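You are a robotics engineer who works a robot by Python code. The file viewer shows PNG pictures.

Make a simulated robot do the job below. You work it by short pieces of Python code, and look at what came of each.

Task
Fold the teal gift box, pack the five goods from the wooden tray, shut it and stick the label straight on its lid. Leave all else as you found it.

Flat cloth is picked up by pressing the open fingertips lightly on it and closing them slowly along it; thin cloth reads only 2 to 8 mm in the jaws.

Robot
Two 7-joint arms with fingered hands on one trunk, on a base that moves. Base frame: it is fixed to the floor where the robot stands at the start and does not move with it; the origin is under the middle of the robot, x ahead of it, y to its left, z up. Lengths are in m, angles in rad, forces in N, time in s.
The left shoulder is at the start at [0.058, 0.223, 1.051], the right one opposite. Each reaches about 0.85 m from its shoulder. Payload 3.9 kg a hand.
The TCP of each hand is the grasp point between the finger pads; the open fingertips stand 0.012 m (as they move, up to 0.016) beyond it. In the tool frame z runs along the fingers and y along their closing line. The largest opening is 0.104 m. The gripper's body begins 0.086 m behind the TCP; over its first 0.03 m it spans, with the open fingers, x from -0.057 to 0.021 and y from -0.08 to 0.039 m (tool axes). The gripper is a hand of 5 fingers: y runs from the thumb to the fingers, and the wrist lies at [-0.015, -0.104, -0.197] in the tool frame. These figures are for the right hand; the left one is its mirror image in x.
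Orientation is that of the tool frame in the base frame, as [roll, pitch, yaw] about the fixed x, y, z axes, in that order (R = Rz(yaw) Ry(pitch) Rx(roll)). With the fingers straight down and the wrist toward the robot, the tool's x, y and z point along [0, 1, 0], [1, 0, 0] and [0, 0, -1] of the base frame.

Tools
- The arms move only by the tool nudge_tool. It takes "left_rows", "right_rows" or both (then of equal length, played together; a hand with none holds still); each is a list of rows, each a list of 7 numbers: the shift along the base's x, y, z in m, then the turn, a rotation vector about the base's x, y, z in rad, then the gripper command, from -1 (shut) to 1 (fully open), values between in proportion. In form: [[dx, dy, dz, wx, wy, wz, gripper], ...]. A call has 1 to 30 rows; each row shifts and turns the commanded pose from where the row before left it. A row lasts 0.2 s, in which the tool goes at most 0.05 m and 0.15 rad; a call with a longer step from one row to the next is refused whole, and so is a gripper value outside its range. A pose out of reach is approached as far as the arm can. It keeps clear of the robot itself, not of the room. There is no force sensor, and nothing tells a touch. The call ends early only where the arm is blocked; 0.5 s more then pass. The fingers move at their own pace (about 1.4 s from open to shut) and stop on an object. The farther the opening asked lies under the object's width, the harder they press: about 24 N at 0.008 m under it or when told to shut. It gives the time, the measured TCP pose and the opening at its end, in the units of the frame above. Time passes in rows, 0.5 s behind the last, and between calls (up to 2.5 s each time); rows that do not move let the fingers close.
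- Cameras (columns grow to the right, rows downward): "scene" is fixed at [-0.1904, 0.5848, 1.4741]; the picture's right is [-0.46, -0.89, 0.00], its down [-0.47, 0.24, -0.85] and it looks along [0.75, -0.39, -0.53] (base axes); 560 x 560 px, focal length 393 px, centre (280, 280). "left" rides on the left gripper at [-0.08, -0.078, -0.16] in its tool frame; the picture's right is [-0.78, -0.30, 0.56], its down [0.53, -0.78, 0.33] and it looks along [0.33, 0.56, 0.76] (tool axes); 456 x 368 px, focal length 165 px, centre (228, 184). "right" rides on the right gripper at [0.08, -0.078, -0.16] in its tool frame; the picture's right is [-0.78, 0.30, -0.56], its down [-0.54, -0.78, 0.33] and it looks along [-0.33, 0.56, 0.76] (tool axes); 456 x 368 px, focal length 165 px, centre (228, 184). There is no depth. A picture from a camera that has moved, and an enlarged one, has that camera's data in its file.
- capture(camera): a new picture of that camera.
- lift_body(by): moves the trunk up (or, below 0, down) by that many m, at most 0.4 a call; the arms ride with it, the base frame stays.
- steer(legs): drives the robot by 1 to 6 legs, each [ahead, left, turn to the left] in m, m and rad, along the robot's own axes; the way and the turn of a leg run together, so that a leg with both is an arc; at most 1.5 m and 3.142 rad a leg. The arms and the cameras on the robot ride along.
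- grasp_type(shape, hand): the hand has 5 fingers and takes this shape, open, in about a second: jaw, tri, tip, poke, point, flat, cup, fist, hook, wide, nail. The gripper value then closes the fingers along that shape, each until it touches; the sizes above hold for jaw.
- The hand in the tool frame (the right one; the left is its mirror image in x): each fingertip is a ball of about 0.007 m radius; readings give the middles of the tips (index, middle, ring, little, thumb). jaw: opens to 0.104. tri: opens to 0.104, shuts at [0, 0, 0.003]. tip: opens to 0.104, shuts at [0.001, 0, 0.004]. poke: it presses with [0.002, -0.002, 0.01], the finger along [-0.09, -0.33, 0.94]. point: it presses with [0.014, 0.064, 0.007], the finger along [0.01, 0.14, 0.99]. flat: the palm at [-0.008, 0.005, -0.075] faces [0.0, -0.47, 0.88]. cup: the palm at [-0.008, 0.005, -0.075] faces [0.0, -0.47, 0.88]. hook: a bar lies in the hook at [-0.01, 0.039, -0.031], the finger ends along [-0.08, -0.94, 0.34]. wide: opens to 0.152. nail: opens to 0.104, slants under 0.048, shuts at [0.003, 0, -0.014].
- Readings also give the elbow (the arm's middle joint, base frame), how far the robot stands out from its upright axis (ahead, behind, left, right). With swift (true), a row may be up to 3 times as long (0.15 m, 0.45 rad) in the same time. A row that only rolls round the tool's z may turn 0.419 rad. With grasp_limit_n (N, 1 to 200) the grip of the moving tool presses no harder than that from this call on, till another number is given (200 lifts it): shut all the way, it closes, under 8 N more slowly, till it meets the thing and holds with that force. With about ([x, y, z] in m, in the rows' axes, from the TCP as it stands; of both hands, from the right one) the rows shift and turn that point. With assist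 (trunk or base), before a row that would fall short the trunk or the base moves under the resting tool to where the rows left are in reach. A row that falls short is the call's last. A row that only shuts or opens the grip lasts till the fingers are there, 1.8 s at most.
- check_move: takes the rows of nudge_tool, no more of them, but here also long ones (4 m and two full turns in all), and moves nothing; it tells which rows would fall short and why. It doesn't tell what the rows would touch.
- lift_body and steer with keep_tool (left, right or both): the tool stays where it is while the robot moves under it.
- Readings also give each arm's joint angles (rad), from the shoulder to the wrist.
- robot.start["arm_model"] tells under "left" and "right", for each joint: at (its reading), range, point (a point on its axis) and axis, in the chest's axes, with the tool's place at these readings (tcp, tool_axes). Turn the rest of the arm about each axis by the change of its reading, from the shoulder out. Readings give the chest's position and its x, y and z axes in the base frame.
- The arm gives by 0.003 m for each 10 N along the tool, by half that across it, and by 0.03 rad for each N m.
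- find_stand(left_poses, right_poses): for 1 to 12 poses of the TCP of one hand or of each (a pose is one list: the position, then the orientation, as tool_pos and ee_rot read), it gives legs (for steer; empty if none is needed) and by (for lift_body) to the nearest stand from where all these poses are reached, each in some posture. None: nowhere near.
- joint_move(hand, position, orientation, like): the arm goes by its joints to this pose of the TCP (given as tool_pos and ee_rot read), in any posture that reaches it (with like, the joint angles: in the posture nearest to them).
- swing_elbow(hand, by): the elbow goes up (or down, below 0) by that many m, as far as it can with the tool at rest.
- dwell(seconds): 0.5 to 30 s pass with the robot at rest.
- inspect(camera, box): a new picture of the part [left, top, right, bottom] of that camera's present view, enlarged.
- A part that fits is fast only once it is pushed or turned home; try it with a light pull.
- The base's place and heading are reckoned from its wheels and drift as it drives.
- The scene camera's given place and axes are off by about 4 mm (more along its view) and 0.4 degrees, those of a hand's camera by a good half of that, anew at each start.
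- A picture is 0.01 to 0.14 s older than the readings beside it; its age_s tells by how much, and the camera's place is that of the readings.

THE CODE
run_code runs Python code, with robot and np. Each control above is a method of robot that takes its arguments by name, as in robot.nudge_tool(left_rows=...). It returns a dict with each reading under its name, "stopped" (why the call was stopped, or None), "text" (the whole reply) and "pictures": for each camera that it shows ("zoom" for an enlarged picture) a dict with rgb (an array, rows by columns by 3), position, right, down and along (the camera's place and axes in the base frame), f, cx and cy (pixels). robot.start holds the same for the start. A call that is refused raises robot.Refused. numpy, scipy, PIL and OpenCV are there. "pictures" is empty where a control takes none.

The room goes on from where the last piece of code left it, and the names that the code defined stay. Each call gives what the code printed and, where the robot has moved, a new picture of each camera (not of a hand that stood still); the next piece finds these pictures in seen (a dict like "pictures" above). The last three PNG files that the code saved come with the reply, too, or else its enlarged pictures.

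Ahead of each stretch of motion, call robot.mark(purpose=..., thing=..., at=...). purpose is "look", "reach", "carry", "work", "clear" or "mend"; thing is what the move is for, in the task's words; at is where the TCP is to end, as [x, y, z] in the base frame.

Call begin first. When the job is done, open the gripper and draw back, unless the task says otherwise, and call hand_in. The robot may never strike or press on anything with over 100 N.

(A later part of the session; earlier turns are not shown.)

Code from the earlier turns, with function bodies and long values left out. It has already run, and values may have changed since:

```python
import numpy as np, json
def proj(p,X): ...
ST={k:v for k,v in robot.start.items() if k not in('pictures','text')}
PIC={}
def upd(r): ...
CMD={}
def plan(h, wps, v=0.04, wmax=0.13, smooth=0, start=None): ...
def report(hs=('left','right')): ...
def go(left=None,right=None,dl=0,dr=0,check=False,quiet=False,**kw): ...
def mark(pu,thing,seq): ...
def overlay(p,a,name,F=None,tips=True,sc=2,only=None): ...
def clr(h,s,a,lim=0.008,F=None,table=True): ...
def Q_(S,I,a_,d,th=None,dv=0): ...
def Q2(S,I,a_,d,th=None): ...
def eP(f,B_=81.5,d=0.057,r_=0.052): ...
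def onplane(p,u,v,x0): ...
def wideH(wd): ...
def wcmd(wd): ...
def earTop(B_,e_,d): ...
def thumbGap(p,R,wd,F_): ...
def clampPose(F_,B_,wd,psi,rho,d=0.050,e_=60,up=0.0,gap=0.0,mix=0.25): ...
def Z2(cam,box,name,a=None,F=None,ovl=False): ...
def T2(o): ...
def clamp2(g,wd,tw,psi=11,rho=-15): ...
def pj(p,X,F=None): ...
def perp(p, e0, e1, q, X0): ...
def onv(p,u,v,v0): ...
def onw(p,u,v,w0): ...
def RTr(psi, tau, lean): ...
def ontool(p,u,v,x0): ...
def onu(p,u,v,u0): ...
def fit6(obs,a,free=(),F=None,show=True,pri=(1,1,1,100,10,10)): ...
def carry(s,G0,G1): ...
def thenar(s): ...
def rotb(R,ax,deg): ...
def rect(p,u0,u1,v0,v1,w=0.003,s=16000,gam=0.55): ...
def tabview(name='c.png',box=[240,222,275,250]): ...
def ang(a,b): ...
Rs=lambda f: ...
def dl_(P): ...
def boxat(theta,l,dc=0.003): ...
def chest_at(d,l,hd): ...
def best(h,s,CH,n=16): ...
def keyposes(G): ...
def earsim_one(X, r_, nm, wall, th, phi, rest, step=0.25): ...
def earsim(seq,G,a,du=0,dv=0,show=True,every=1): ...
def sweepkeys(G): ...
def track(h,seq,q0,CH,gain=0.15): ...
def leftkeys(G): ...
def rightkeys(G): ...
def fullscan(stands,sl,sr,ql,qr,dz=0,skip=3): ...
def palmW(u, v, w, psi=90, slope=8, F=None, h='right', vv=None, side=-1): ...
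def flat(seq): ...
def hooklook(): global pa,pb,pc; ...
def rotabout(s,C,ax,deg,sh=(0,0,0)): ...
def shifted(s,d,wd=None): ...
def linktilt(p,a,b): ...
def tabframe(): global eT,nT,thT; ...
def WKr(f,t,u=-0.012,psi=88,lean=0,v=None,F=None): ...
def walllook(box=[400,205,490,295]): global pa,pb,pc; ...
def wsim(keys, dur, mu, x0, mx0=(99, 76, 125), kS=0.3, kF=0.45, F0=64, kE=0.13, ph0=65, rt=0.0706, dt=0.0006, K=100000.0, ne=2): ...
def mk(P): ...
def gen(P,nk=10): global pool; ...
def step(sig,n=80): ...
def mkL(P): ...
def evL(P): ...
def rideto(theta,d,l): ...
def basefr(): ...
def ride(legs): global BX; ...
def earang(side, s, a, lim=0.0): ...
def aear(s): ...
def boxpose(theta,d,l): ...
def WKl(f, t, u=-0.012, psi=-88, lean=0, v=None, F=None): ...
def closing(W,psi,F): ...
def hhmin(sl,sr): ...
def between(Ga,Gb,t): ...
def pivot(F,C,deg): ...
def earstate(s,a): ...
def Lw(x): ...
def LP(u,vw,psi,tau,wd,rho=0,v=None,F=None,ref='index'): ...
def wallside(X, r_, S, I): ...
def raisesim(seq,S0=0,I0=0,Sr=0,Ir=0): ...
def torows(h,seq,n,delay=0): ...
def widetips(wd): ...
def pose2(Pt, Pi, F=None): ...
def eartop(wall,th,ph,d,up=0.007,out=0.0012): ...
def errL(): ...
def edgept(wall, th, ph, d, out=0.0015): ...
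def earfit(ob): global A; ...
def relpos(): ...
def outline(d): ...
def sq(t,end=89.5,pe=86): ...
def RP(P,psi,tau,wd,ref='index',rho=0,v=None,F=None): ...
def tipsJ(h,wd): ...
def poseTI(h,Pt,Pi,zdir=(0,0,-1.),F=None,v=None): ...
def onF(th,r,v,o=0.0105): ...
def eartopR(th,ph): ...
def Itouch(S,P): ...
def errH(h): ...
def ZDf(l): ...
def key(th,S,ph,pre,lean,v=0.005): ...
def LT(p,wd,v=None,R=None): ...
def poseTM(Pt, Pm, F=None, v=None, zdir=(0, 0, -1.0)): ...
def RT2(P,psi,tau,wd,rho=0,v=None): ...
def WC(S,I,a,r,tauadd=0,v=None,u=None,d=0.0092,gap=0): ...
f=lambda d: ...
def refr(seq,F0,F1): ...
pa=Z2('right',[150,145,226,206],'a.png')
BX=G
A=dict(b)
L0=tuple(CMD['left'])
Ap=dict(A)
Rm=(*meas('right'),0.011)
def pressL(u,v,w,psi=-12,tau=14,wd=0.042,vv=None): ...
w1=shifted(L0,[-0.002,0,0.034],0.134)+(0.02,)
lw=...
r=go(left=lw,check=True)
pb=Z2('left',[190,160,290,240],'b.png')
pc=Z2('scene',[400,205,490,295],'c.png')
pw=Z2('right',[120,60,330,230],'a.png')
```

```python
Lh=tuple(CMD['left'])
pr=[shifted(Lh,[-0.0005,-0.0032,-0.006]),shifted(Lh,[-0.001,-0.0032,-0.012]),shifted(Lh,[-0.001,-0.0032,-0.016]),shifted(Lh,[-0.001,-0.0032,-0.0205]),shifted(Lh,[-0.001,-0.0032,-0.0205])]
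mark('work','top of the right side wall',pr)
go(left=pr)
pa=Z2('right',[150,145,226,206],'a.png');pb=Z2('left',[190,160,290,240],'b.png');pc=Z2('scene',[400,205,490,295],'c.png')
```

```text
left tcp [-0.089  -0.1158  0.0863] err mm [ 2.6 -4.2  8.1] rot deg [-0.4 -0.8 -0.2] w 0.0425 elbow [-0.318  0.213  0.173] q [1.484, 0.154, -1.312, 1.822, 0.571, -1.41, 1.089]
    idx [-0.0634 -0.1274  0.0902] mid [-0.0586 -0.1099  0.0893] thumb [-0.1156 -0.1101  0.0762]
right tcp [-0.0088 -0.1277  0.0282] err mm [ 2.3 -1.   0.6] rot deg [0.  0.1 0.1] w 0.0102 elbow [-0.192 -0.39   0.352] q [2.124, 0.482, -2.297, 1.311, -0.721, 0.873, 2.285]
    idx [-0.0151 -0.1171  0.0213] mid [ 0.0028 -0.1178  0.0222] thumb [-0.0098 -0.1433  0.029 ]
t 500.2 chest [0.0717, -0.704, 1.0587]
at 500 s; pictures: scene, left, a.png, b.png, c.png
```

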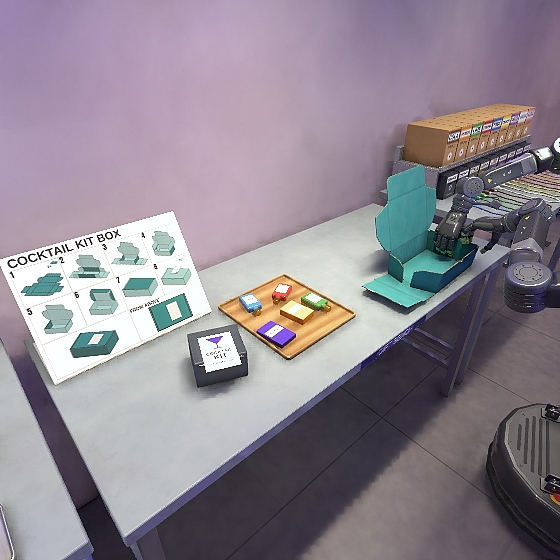

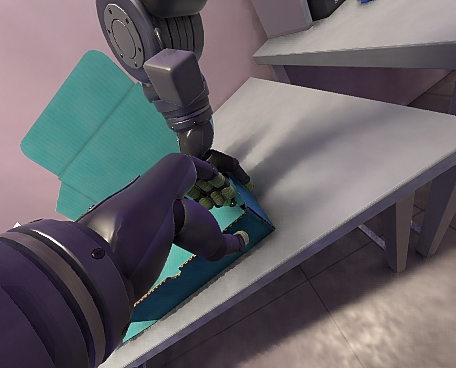

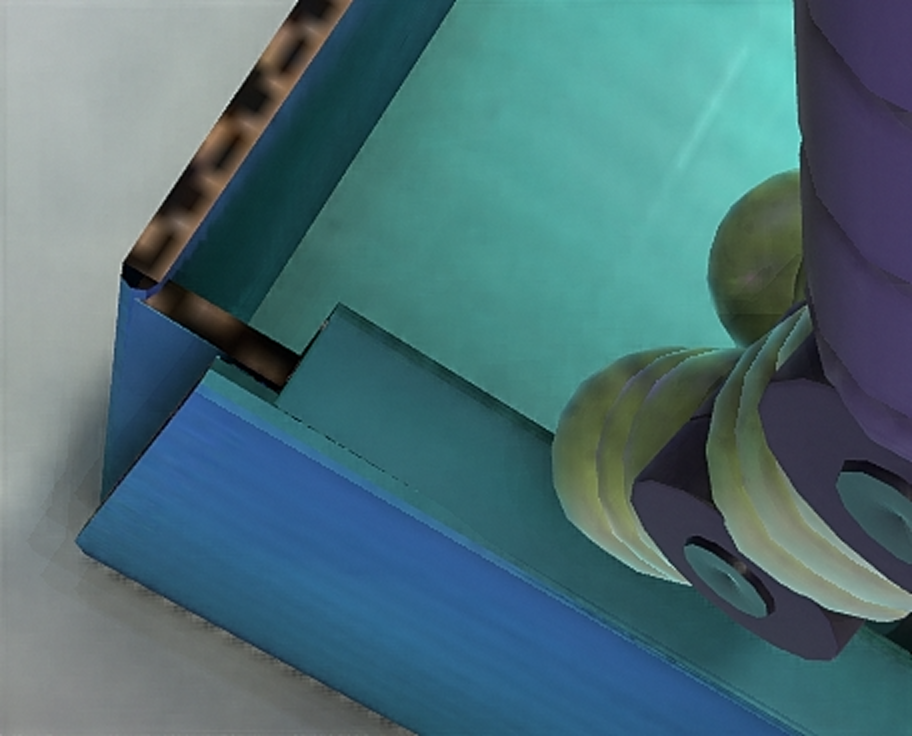

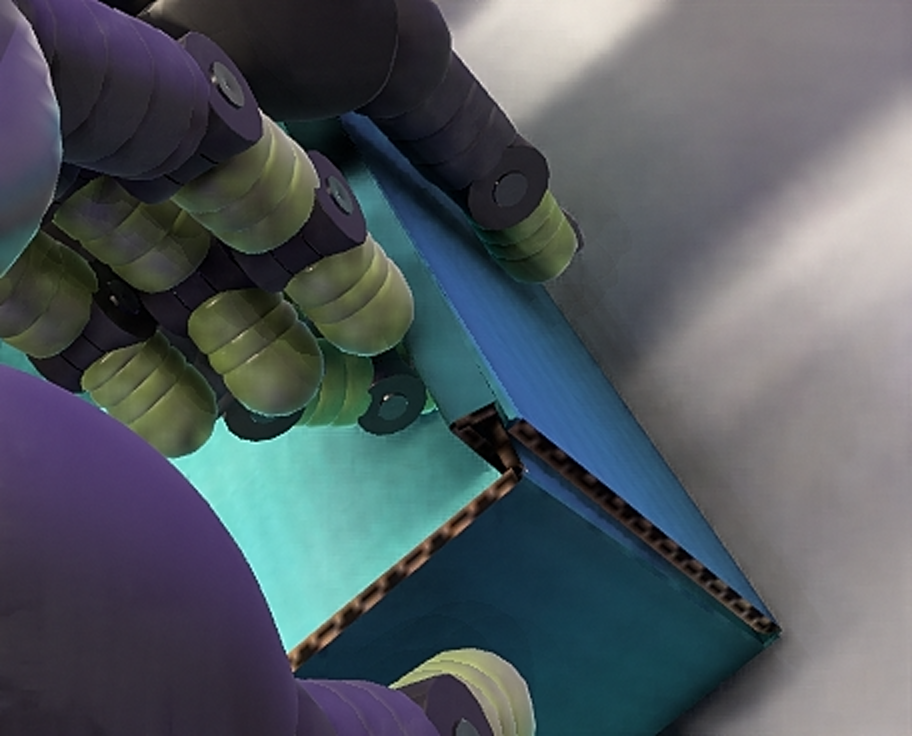

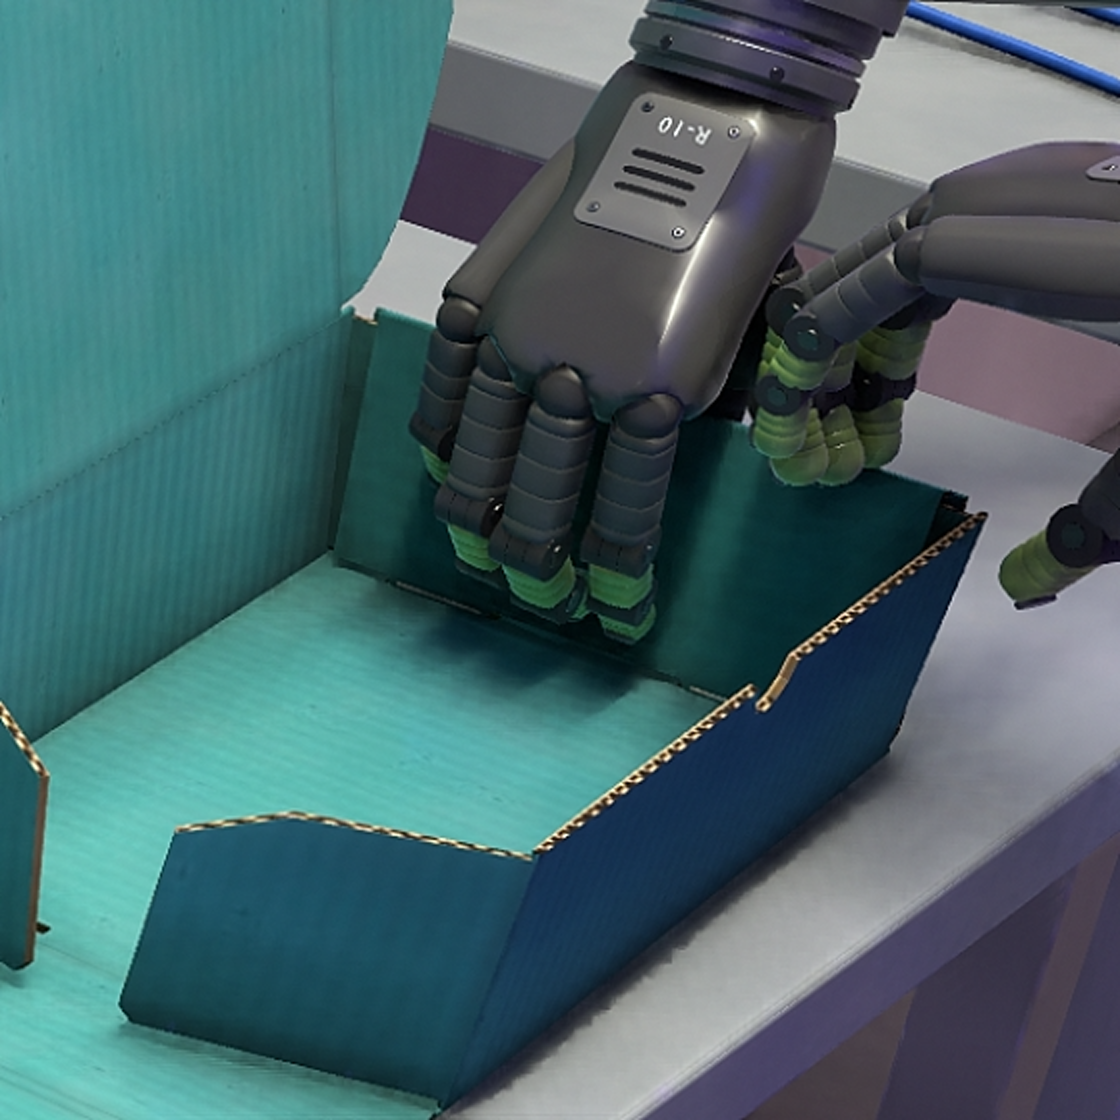

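```python
R0=tuple(CMD['right'])
sq=[shifted(R0,[0,0,0],0.002)]*3
mark('work','inner wall of the right side',sq)
go(right=sq)
pa=Z2('right',[150,145,226,206],'a.png');pb=Z2('left',[190,160,290,240],'b.png');pc=Z2('scene',[400,205,490,295],'c.png')
```

```text
left tcp [-0.0875 -0.1142  0.0847] err mm [ 4.2 -2.6  6.5] rot deg [-0.4 -0.9 -0.1] w 0.0421 elbow [-0.319  0.215  0.173] q [1.482, 0.155, -1.312, 1.824, 0.569, -1.41, 1.089]
    idx [-0.0618 -0.1258  0.0886] mid [-0.0571 -0.1083  0.0877] thumb [-0.114  -0.1085  0.0746]
right tcp [-0.0086 -0.1297  0.0275] err mm [ 2.6 -3.  -0.1] rot deg [0.  0.1 0.2] w 0.0063 elbow [-0.19  -0.391  0.35 ] q [2.124, 0.483, -2.297, 1.309, -0.721, 0.874, 2.279]
    idx [-0.0145 -0.1217  0.0229] mid [ 0.0037 -0.121   0.0215] thumb [-0.0093 -0.1402  0.0274]
t 501.2 chest [0.0717, -0.7044, 1.0586]
at 501 s; pictures: scene, right, a.png, b.png, c.png
```

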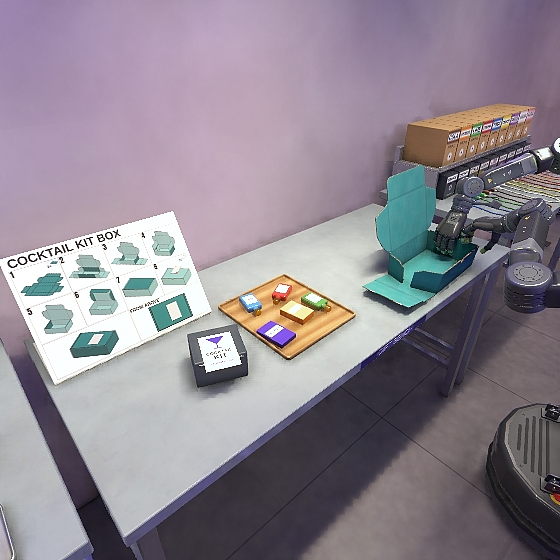

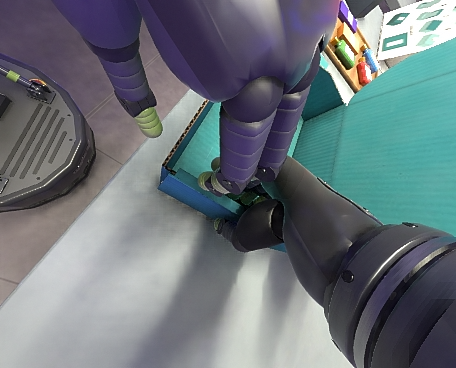

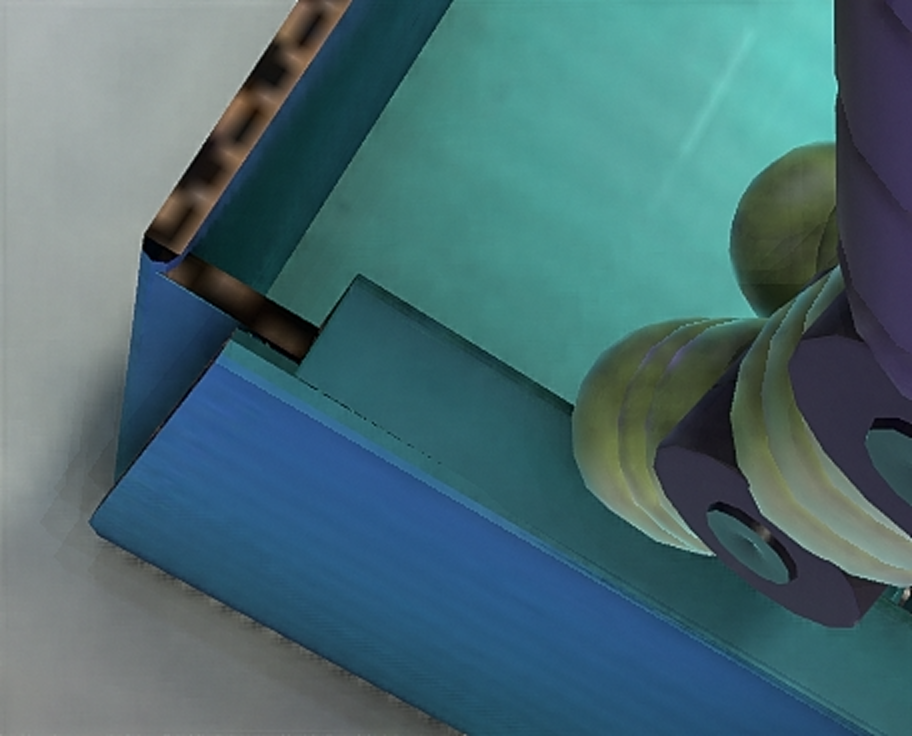

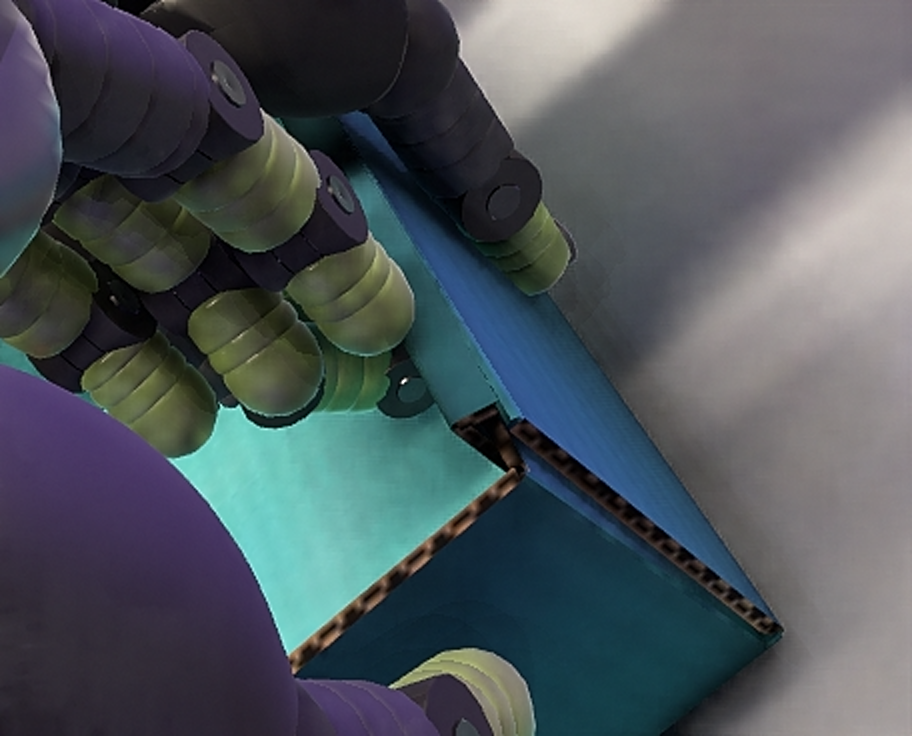

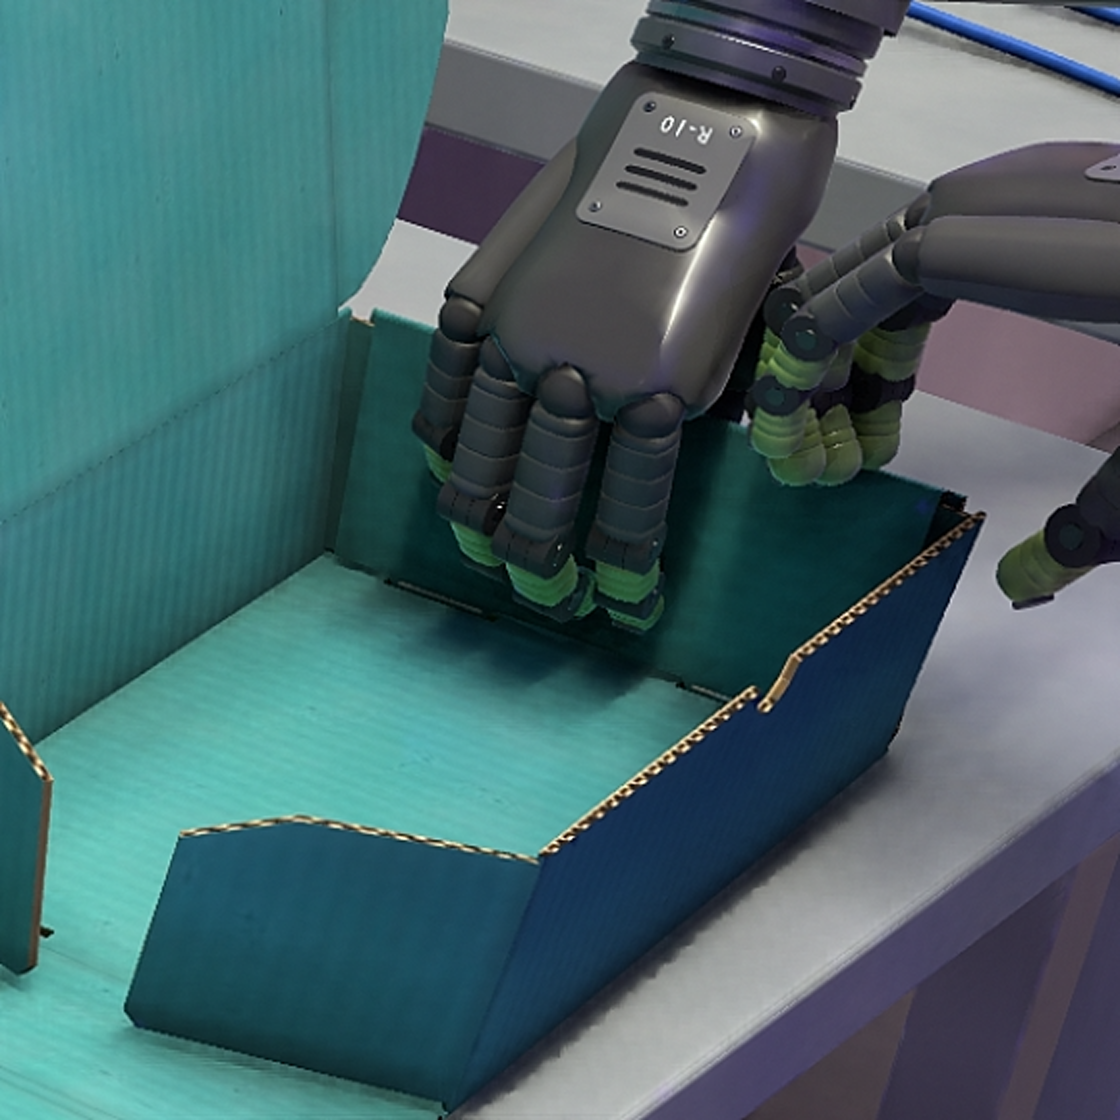

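```python
R0=tuple(CMD['right']);Lh=tuple(CMD['left'])
s1=[shifted(R0,[0,-0.001,-0.003])]
s2=[shifted(R0,[0,-0.001,-0.005]),shifted(R0,[0,-0.001,-0.007]),shifted(R0,[0,-0.001,-0.008]),shifted(R0,[0,-0.001,-0.008])]
l2=[shifted(Lh,[0,0,-0.002]),shifted(Lh,[0,0,-0.004]),shifted(Lh,[0,0,-0.006]),shifted(Lh,[0,0,-0.006])]
mark('work','tabs of the right side wall into their slots',s2)
go(right=s1,grasp_limit_n=9,quiet=True)
go(left=l2,right=s2)
pa=Z2('right',[150,145,226,206],'a.png');pb=Z2('left',[190,160,290,240],'b.png');pc=Z2('scene',[400,205,490,295],'c.png')
```

```text
left tcp [-0.0874 -0.1133  0.0828] err mm [ 4.3 -1.7 10.6] rot deg [-0.8 -1.3 -0.2] w 0.0425 elbow [-0.322  0.219  0.174] q [1.468, 0.159, -1.319, 1.824, 0.552, -1.396, 1.096]
    idx [-0.0601 -0.1249  0.0871] mid [-0.0571 -0.1075  0.086 ] thumb [-0.1139 -0.1077  0.0724]
right tcp [-0.0086 -0.1283  0.0267] err mm [ 2.6 -0.6  7.1] rot deg [ 0.2 -0.2  0.1] w 0.0079 elbow [-0.192 -0.399  0.337] q [2.07, 0.513, -2.213, 1.307, -0.815, 0.895, 2.321]
    idx [-0.0137 -0.1198  0.0224] mid [ 0.0026 -0.1193  0.0204] thumb [-0.0087 -0.1394  0.0269]
t 503.2 chest [0.0684, -0.7055, 1.0595]
at 503 s; pictures: scene, a.png, b.png, c.png
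```

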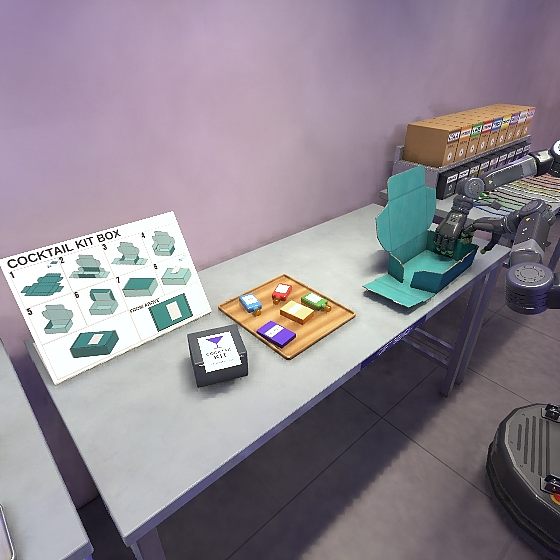

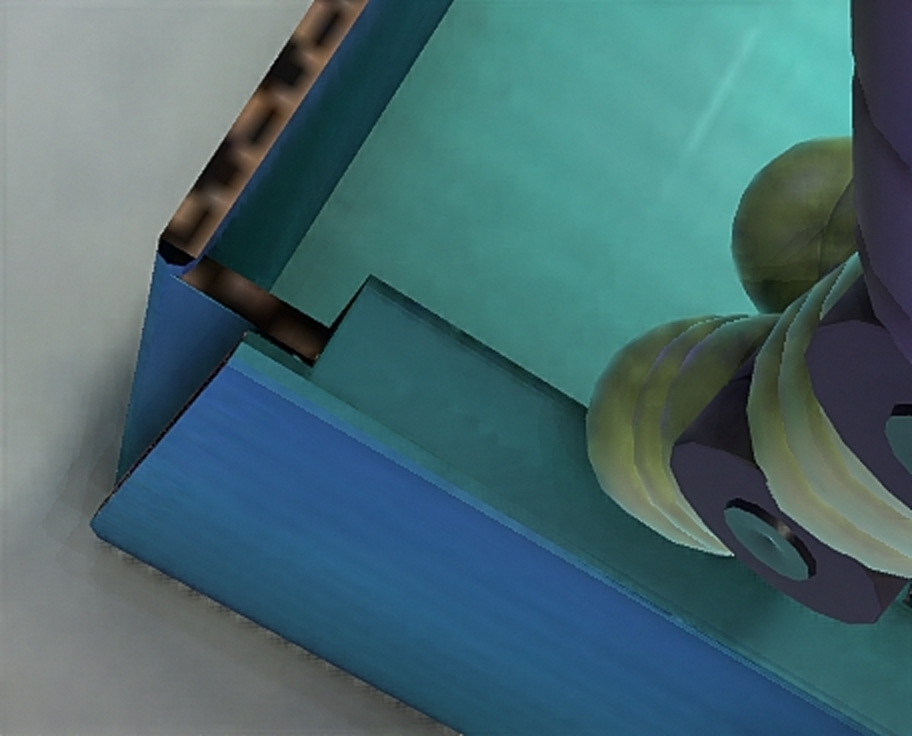

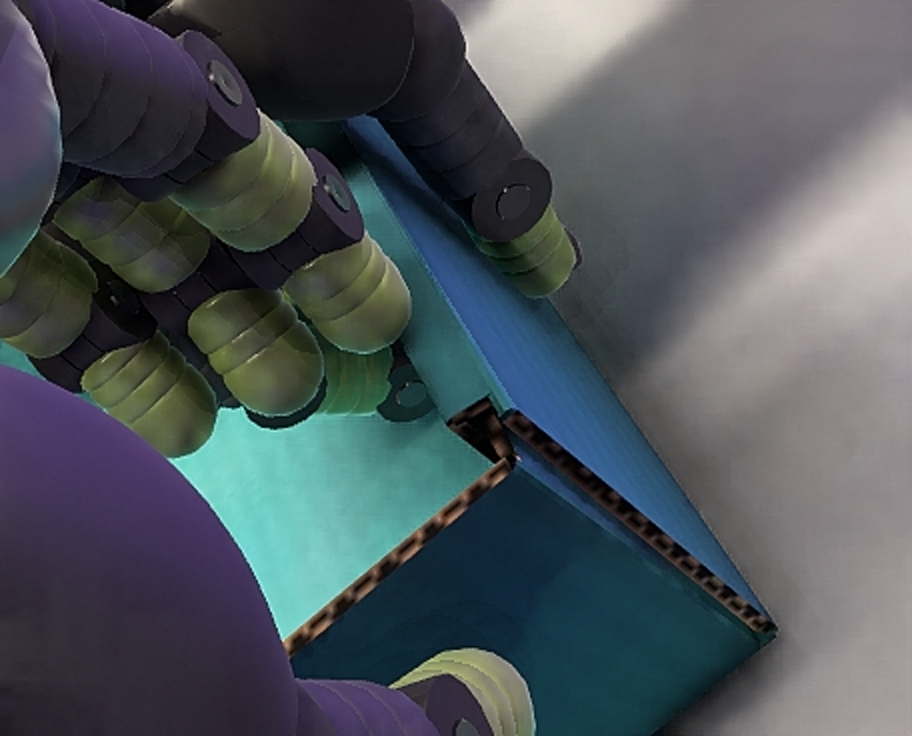

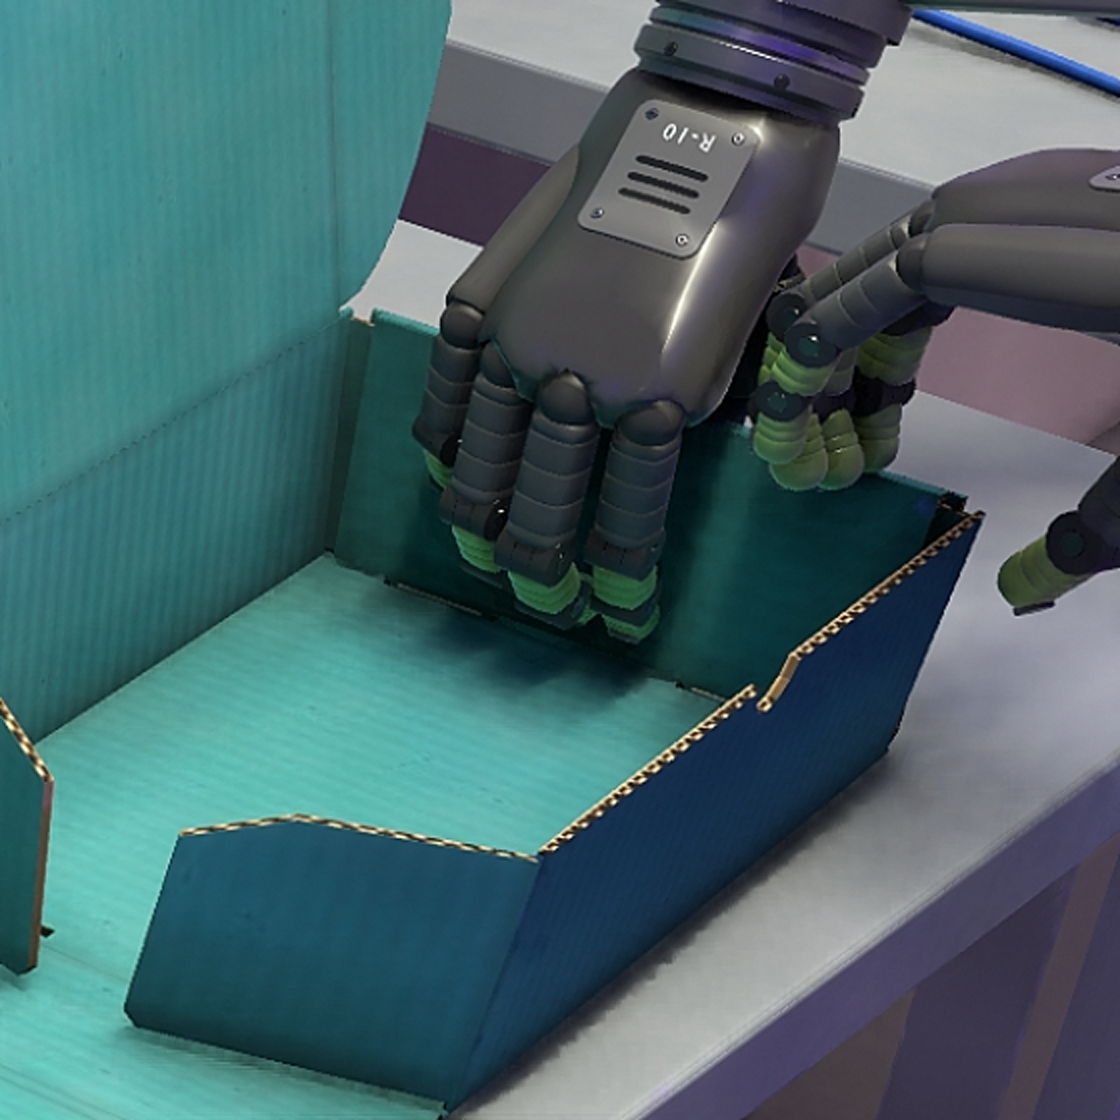

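```python
pa0,pb0,pc0=pa,pb,pc
r=upd(robot.dwell(seconds=2));print(r['text'][:1500])
report()
pa=Z2('right',[150,145,226,206],'a.png');pb=Z2('left',[225,185,275,225],'b.png');pc=Z2('scene',[400,205,490,295],'c.png')
```

```text
time_s: 505.2
left_tool_pos: [0.5512, -0.5409, 0.886]
left_ee_rot: [2.871, 0.011, 1.666]
left_width: 0.042
left_shape: wide
left_fingertips: [[-0.0059, 0.0291, 0.0034], [0.0121, 0.0283, 0.0044], [0.0269, 0.0296, -0.0004], [0.0422, 0.0312, -0.011], [0.0, -0.0288, 0.0028]]
left_joint angles: [1.47, 0.159, -1.319, 1.824, 0.55, -1.396, 1.096]
left_elbow: [0.2275, -0.2943, 0.9753]
right_tool_pos: [0.6317, -0.5302, 0.8282]
right_ee_rot: [-2.924, 0.004, -2.865]
right_width: 0.0081
right_shape: jaw
right_fingertips: [[0.0054, 0.0091, 0.0024], [-0.0109, 0.0105, 0.0042], [-0.0283, 0.0101, 0.0002], [-0.0422, 0.0076, -0.0125], [0.0006, -0.0108, 0.0016]]
right_joint angles: [2.07, 0.515, -2.213, 1.307, -0.815, 0.895, 2.321]
right_elbow: [0.539, -0.8431, 1.1388]
trunk travel left (down, up): [-0.177, 0.215]
robot x, y, heading: [0.0575, -0.7121, 0.572]
stands out: [0.656, 0.423, 0.317, 0.451]
chest position: [0.0687, -0.7054, 1.0595]
chest axes: [[0.8297, 0.5343, -0.1618], [-0.5414, 0.8407, 0.0002], [0.1361, 0.0875, 0.9868]]
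left tcp [-0.0884 -0.1144  0.0845] err mm [ 3.3 -2.8 12.3] rot deg [-0.9 -1.3 -0.2] w 0.042 elbow [-0.322  0.219  0.174] q [1.47, 0.159, -1.319, 1.824, 0.55, -1.396, 1.096]
    idx [-0.0613 -0.1262  0.0891] mid [-0.058  -0.1085  0.0877] thumb [-0.1148 -0.1088  0.0741]
right tcp [-0.0084 -0.1286  0.0267] err mm [ 2.7 -0.9  7.1] rot deg [ 0.2 -0.2  0.1] w 0.0081 elbow [-0.192 -0.399  0.337] q [2.07, 0.515, -2.213, 1.307, -0.815, 0.895, 2.321]
    idx [-0.0136 -0.1201  0.0224] mid [ 0.0028 -0.1196  0.0204] thumb [-0.0094 -0.1395  0.0275]
t 505.2 chest [0.0687, -0.7054, 1.0595]
at 505 s; pictures: scene, a.png, b.png, c.png
```

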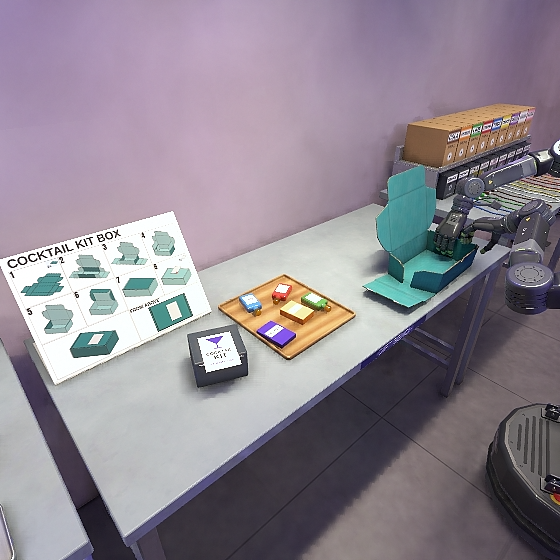

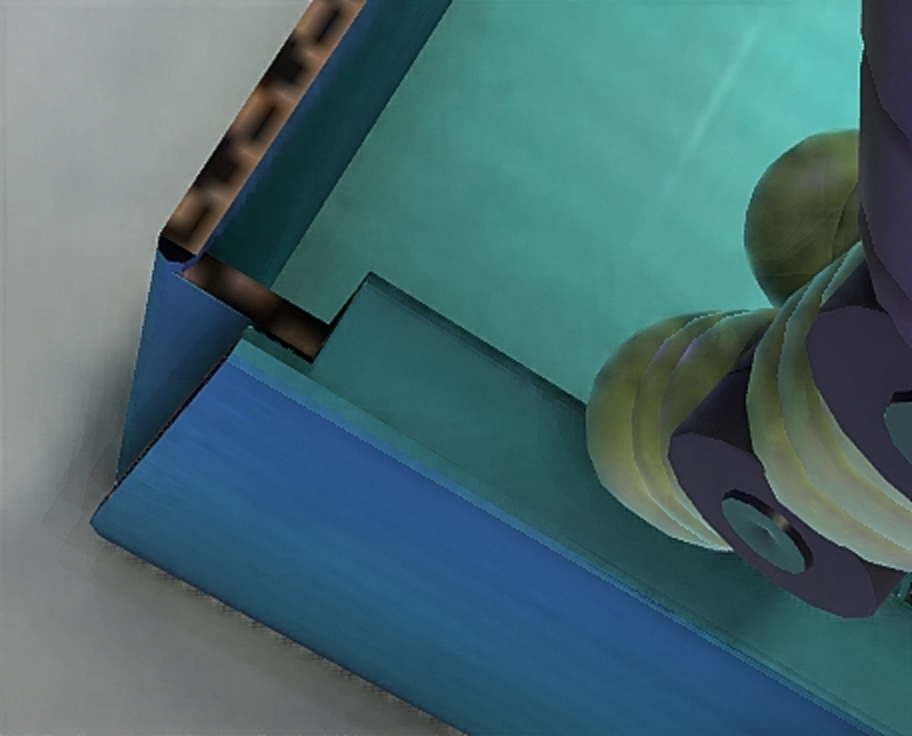

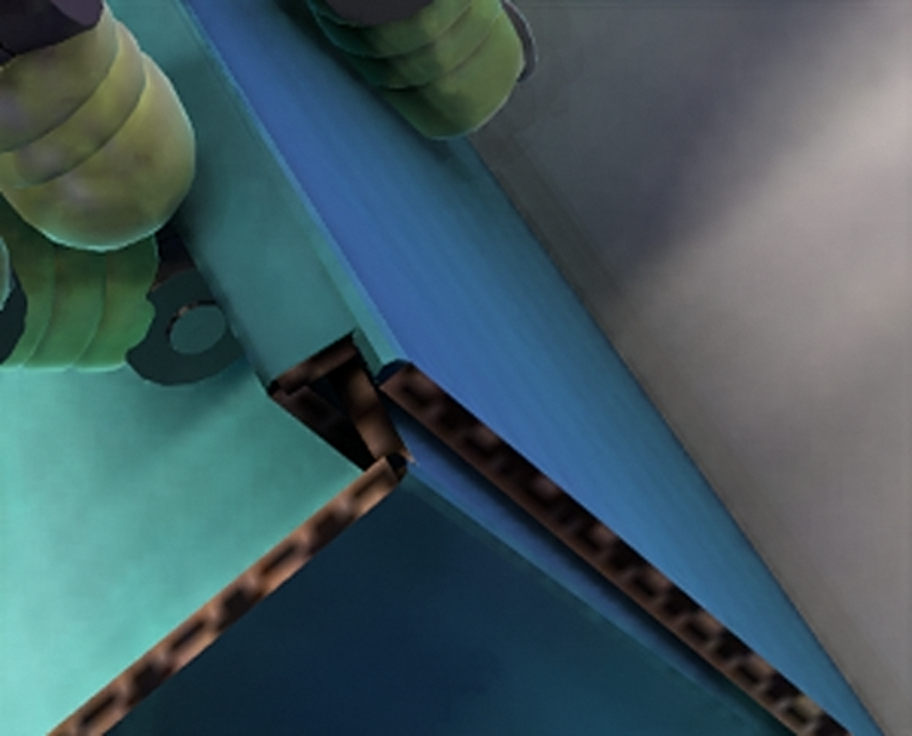

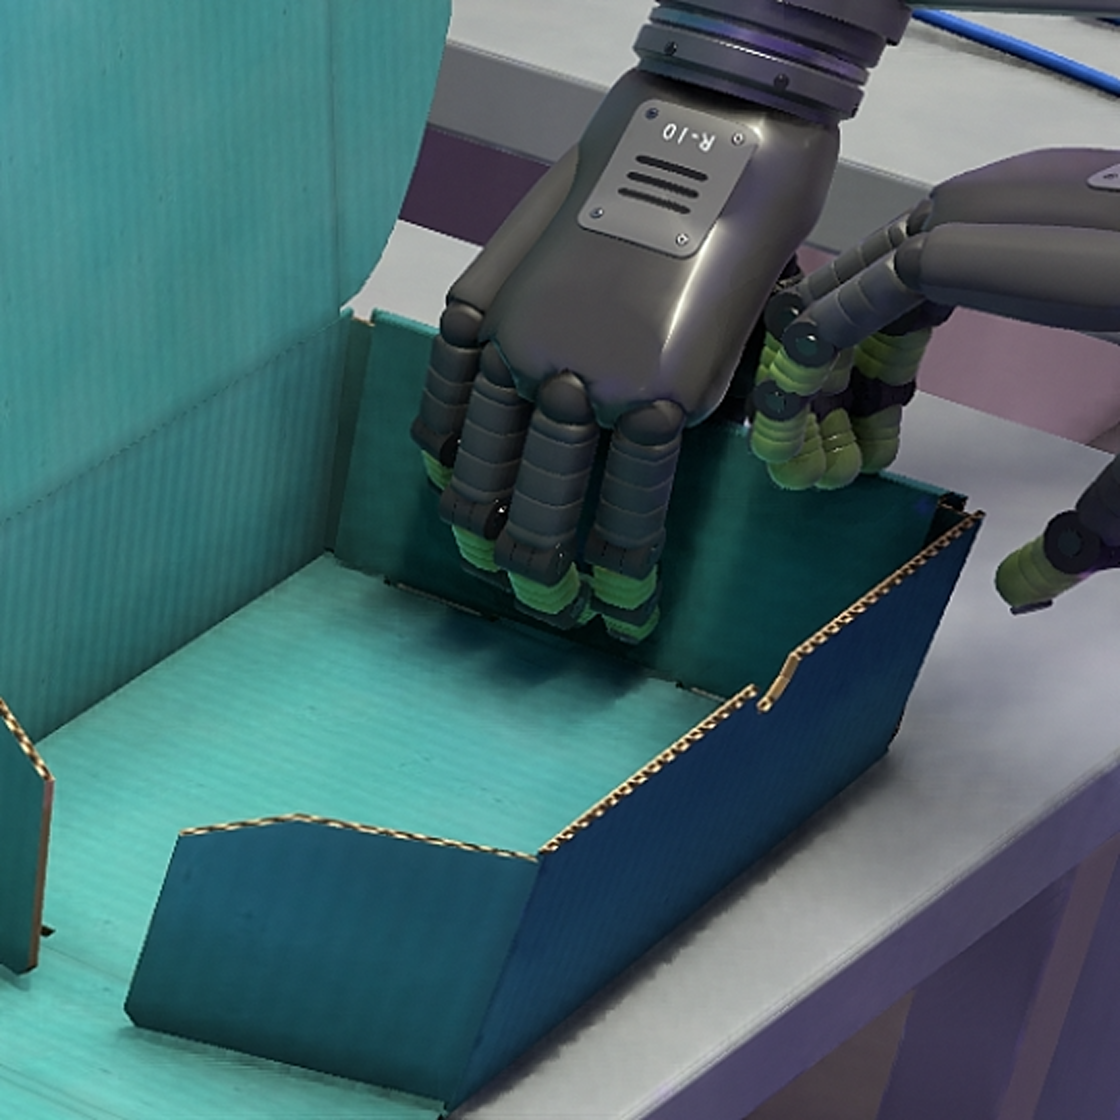

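```python
TXT=[]
_upd=upd
def upd(r):
    t=r.get('text','');known=set(k for k in ST)|{'time_s'}
    ex=[l for l in t.split('\n') if l.strip() and l.split(':')[0] not in known]
    if ex: TXT.append(ex);print('NOTE:',ex[:4])
    return _upd(r)
print([k for k in ST if k not in ['stopped', 'time_s', 'left_tool_pos', 'left_ee_rot', 'left_width', 'left_shape', 'left_fingertips', 'left_joint angles', 'left_elbow', 'right_tool_pos', 'right_ee_rot', 'right_width', 'right_shape', 'right_fingertips', 'right_joint angles', 'right_elbow']])
R0=tuple(CMD['right']);Lh=tuple(CMD['left'])
s2=[shifted(R0,[0,0.0005,0.004],0.007),shifted(R0,[0,0.0005,0.007],0.012),shifted(R0,[0,0.0005,0.008],0.016)]+[shifted(R0,[0,0.0005,0.008],0.016)]*2
l2=[Lh,Lh,shifted(Lh,[0,0,-0.0015]),shifted(Lh,[0,0,-0.003]),shifted(Lh,[0,0,-0.003])]
mark('work','tabs of the right side wall into their slots',l2)
go(left=l2,right=s2)
pa=Z2('right',[150,145,226,206],'a.png');pb=Z2('left',[225,185,275,225],'b.png');pc=Z2('scene',[400,205,490,295],'c.png')
```

```text
['trunk travel left (down, up)', 'robot x, y, heading', 'stands out', 'chest position', 'chest axes', 'arm_model', "left joints allow a turn about the tool's z of", "right joints allow a turn about the tool's z of", 'taken']
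left tcp [-0.0883 -0.1148  0.0843] err mm [ 3.4 -3.1 15.1] rot deg [-0.9 -1.6 -0. ] w 0.0413 elbow [-0.32   0.214  0.171] q [1.466, 0.161, -1.319, 1.827, 0.543, -1.393, 1.098]
    idx [-0.0612 -0.1265  0.089 ] mid [-0.058  -0.1088  0.0876] thumb [-0.1147 -0.1092  0.0738]
right tcp [-0.011  -0.1304  0.0285] err mm [ 0.1 -3.2  0.9] rot deg [-0.   0.1  0. ] w 0.0153 elbow [-0.194 -0.397  0.342] q [2.077, 0.515, -2.213, 1.312, -0.813, 0.904, 2.328]
    idx [-0.0162 -0.117   0.0211] mid [ 0.     -0.1171  0.0213] thumb [-0.0116 -0.1466  0.0296]
t 507.5 chest [0.0687, -0.7052, 1.0594]
at 508 s; pictures: scene, right, a.png, b.png, c.png
```

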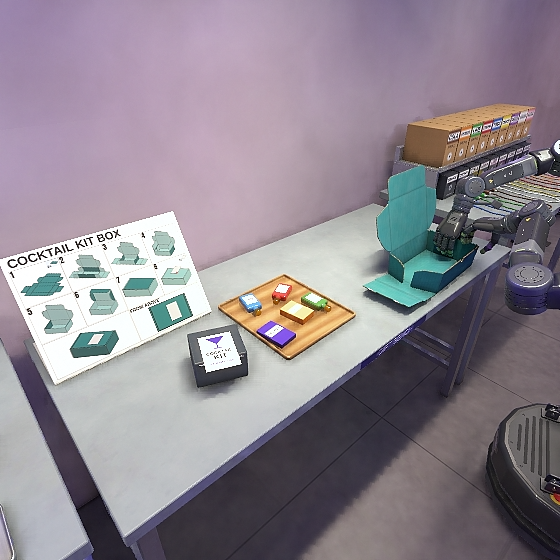

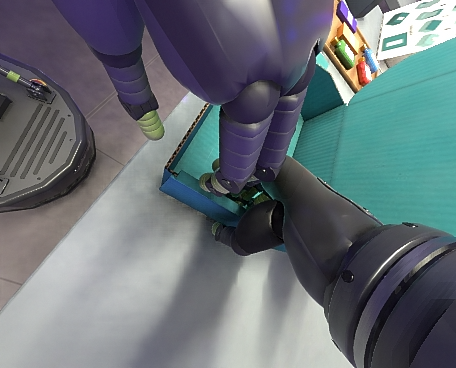

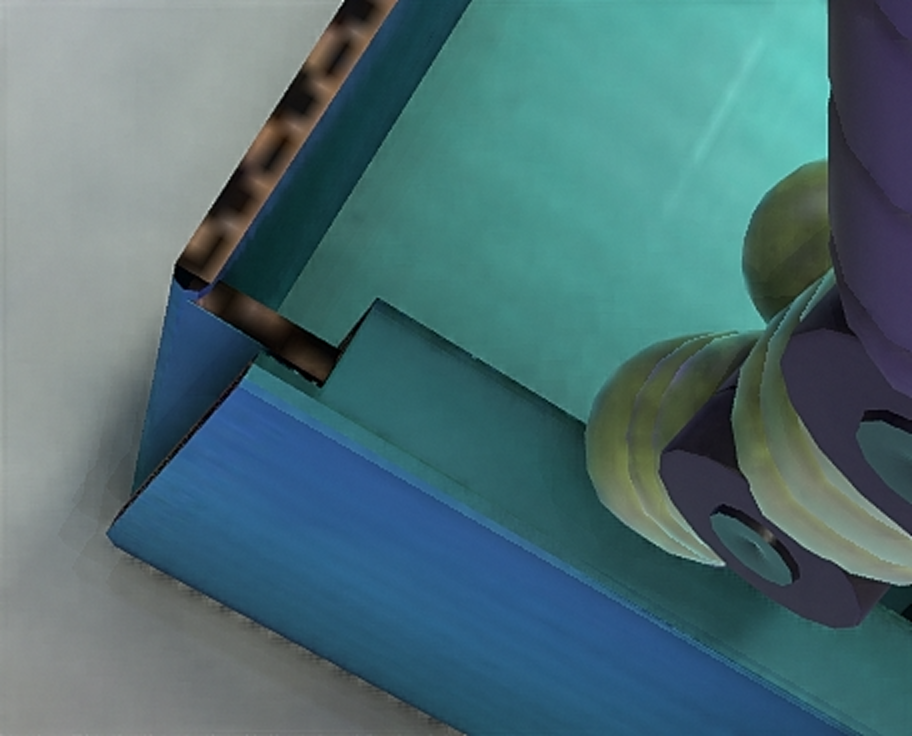

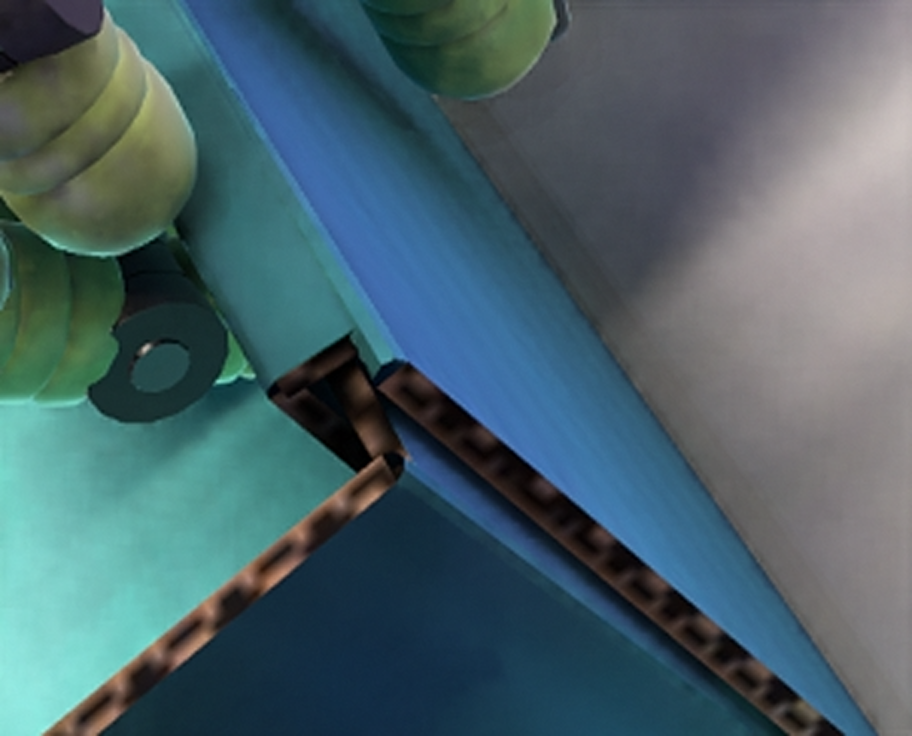

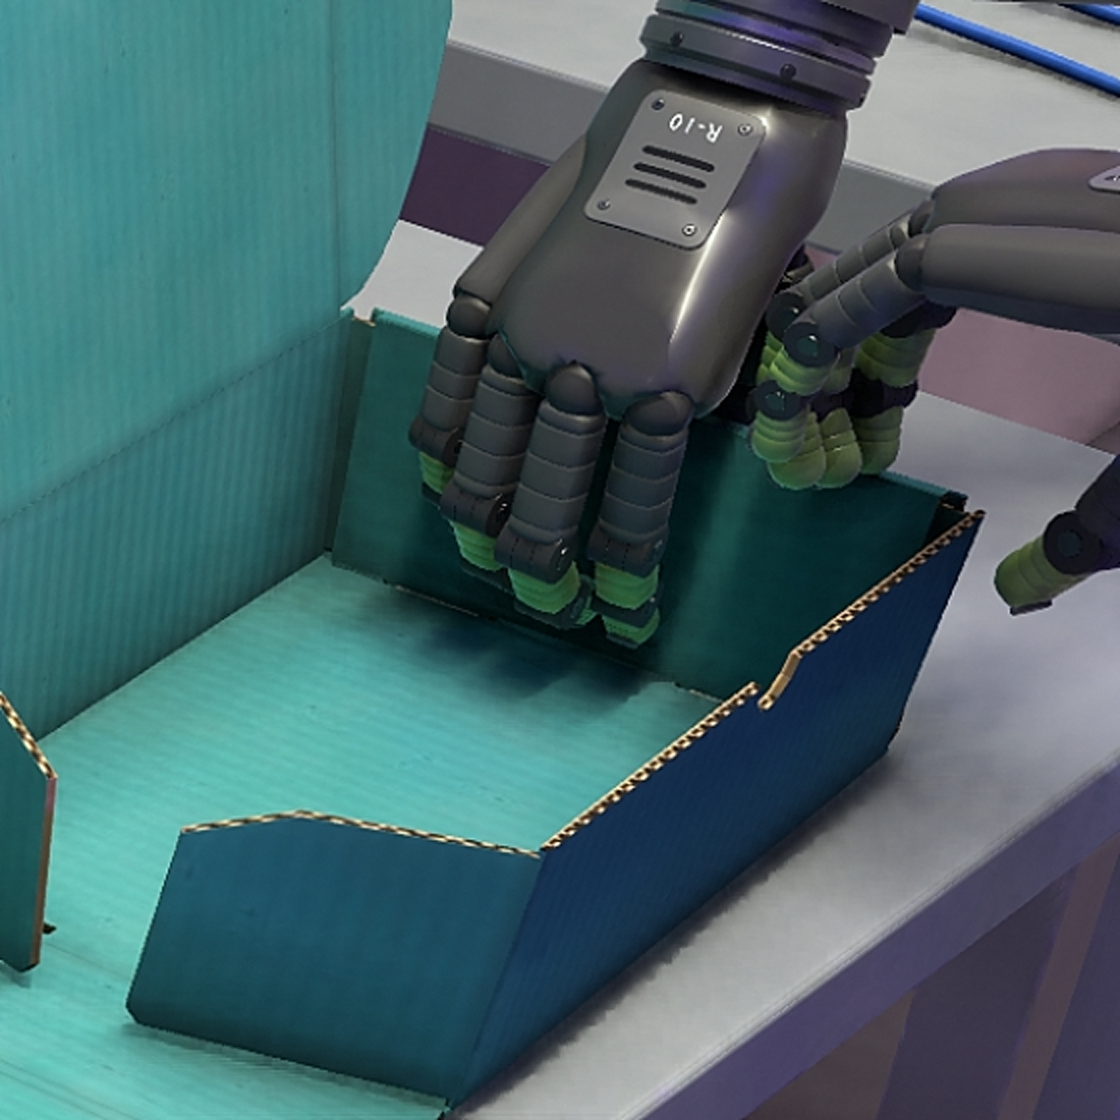

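```python
R0=tuple(CMD['right']);Lh=tuple(CMD['left'])
l2=[shifted(Lh,[0,0,d]) for d in(0.005,0.011,0.018,0.026,0.026)]
s2=[R0,R0,shifted(R0,[0,0.002,0],0.020),shifted(R0,[0,0.003,0],0.024),shifted(R0,[0,0.003,0],0.024)]
mark('clear','top of the right side wall',l2)
go(left=l2,right=s2)
pa=Z2('right',[150,145,226,206],'a.png');pb=Z2('left',[228,190,278,230],'b.png');pc=Z2('scene',[400,205,490,295],'c.png')
```

```text
left tcp [-0.0886 -0.115   0.0971] err mm [ 3.1 -3.4  1.9] rot deg [-0.1  0.1 -0.2] w 0.0425 elbow [-0.319  0.211  0.181] q [1.497, 0.143, -1.292, 1.815, 0.606, -1.436, 1.072]
    idx [-0.0614 -0.1269  0.1008] mid [-0.0581 -0.1092  0.0996] thumb [-0.1152 -0.1092  0.0875]
right tcp [-0.0099 -0.1261  0.0288] err mm [ 1.3 -2.   1.2] rot deg [-0.   0.1  0. ] w 0.0224 elbow [-0.193 -0.397  0.344] q [2.082, 0.508, -2.215, 1.318, -0.817, 0.899, 2.339]
    idx [-0.0159 -0.1083  0.021 ] mid [ 0.0017 -0.1085  0.0206] thumb [-0.0109 -0.1459  0.03  ]
t 509.5 chest [0.0723, -0.7051, 1.0612]
at 510 s; pictures: scene, right, left, a.png, b.png, c.png
```

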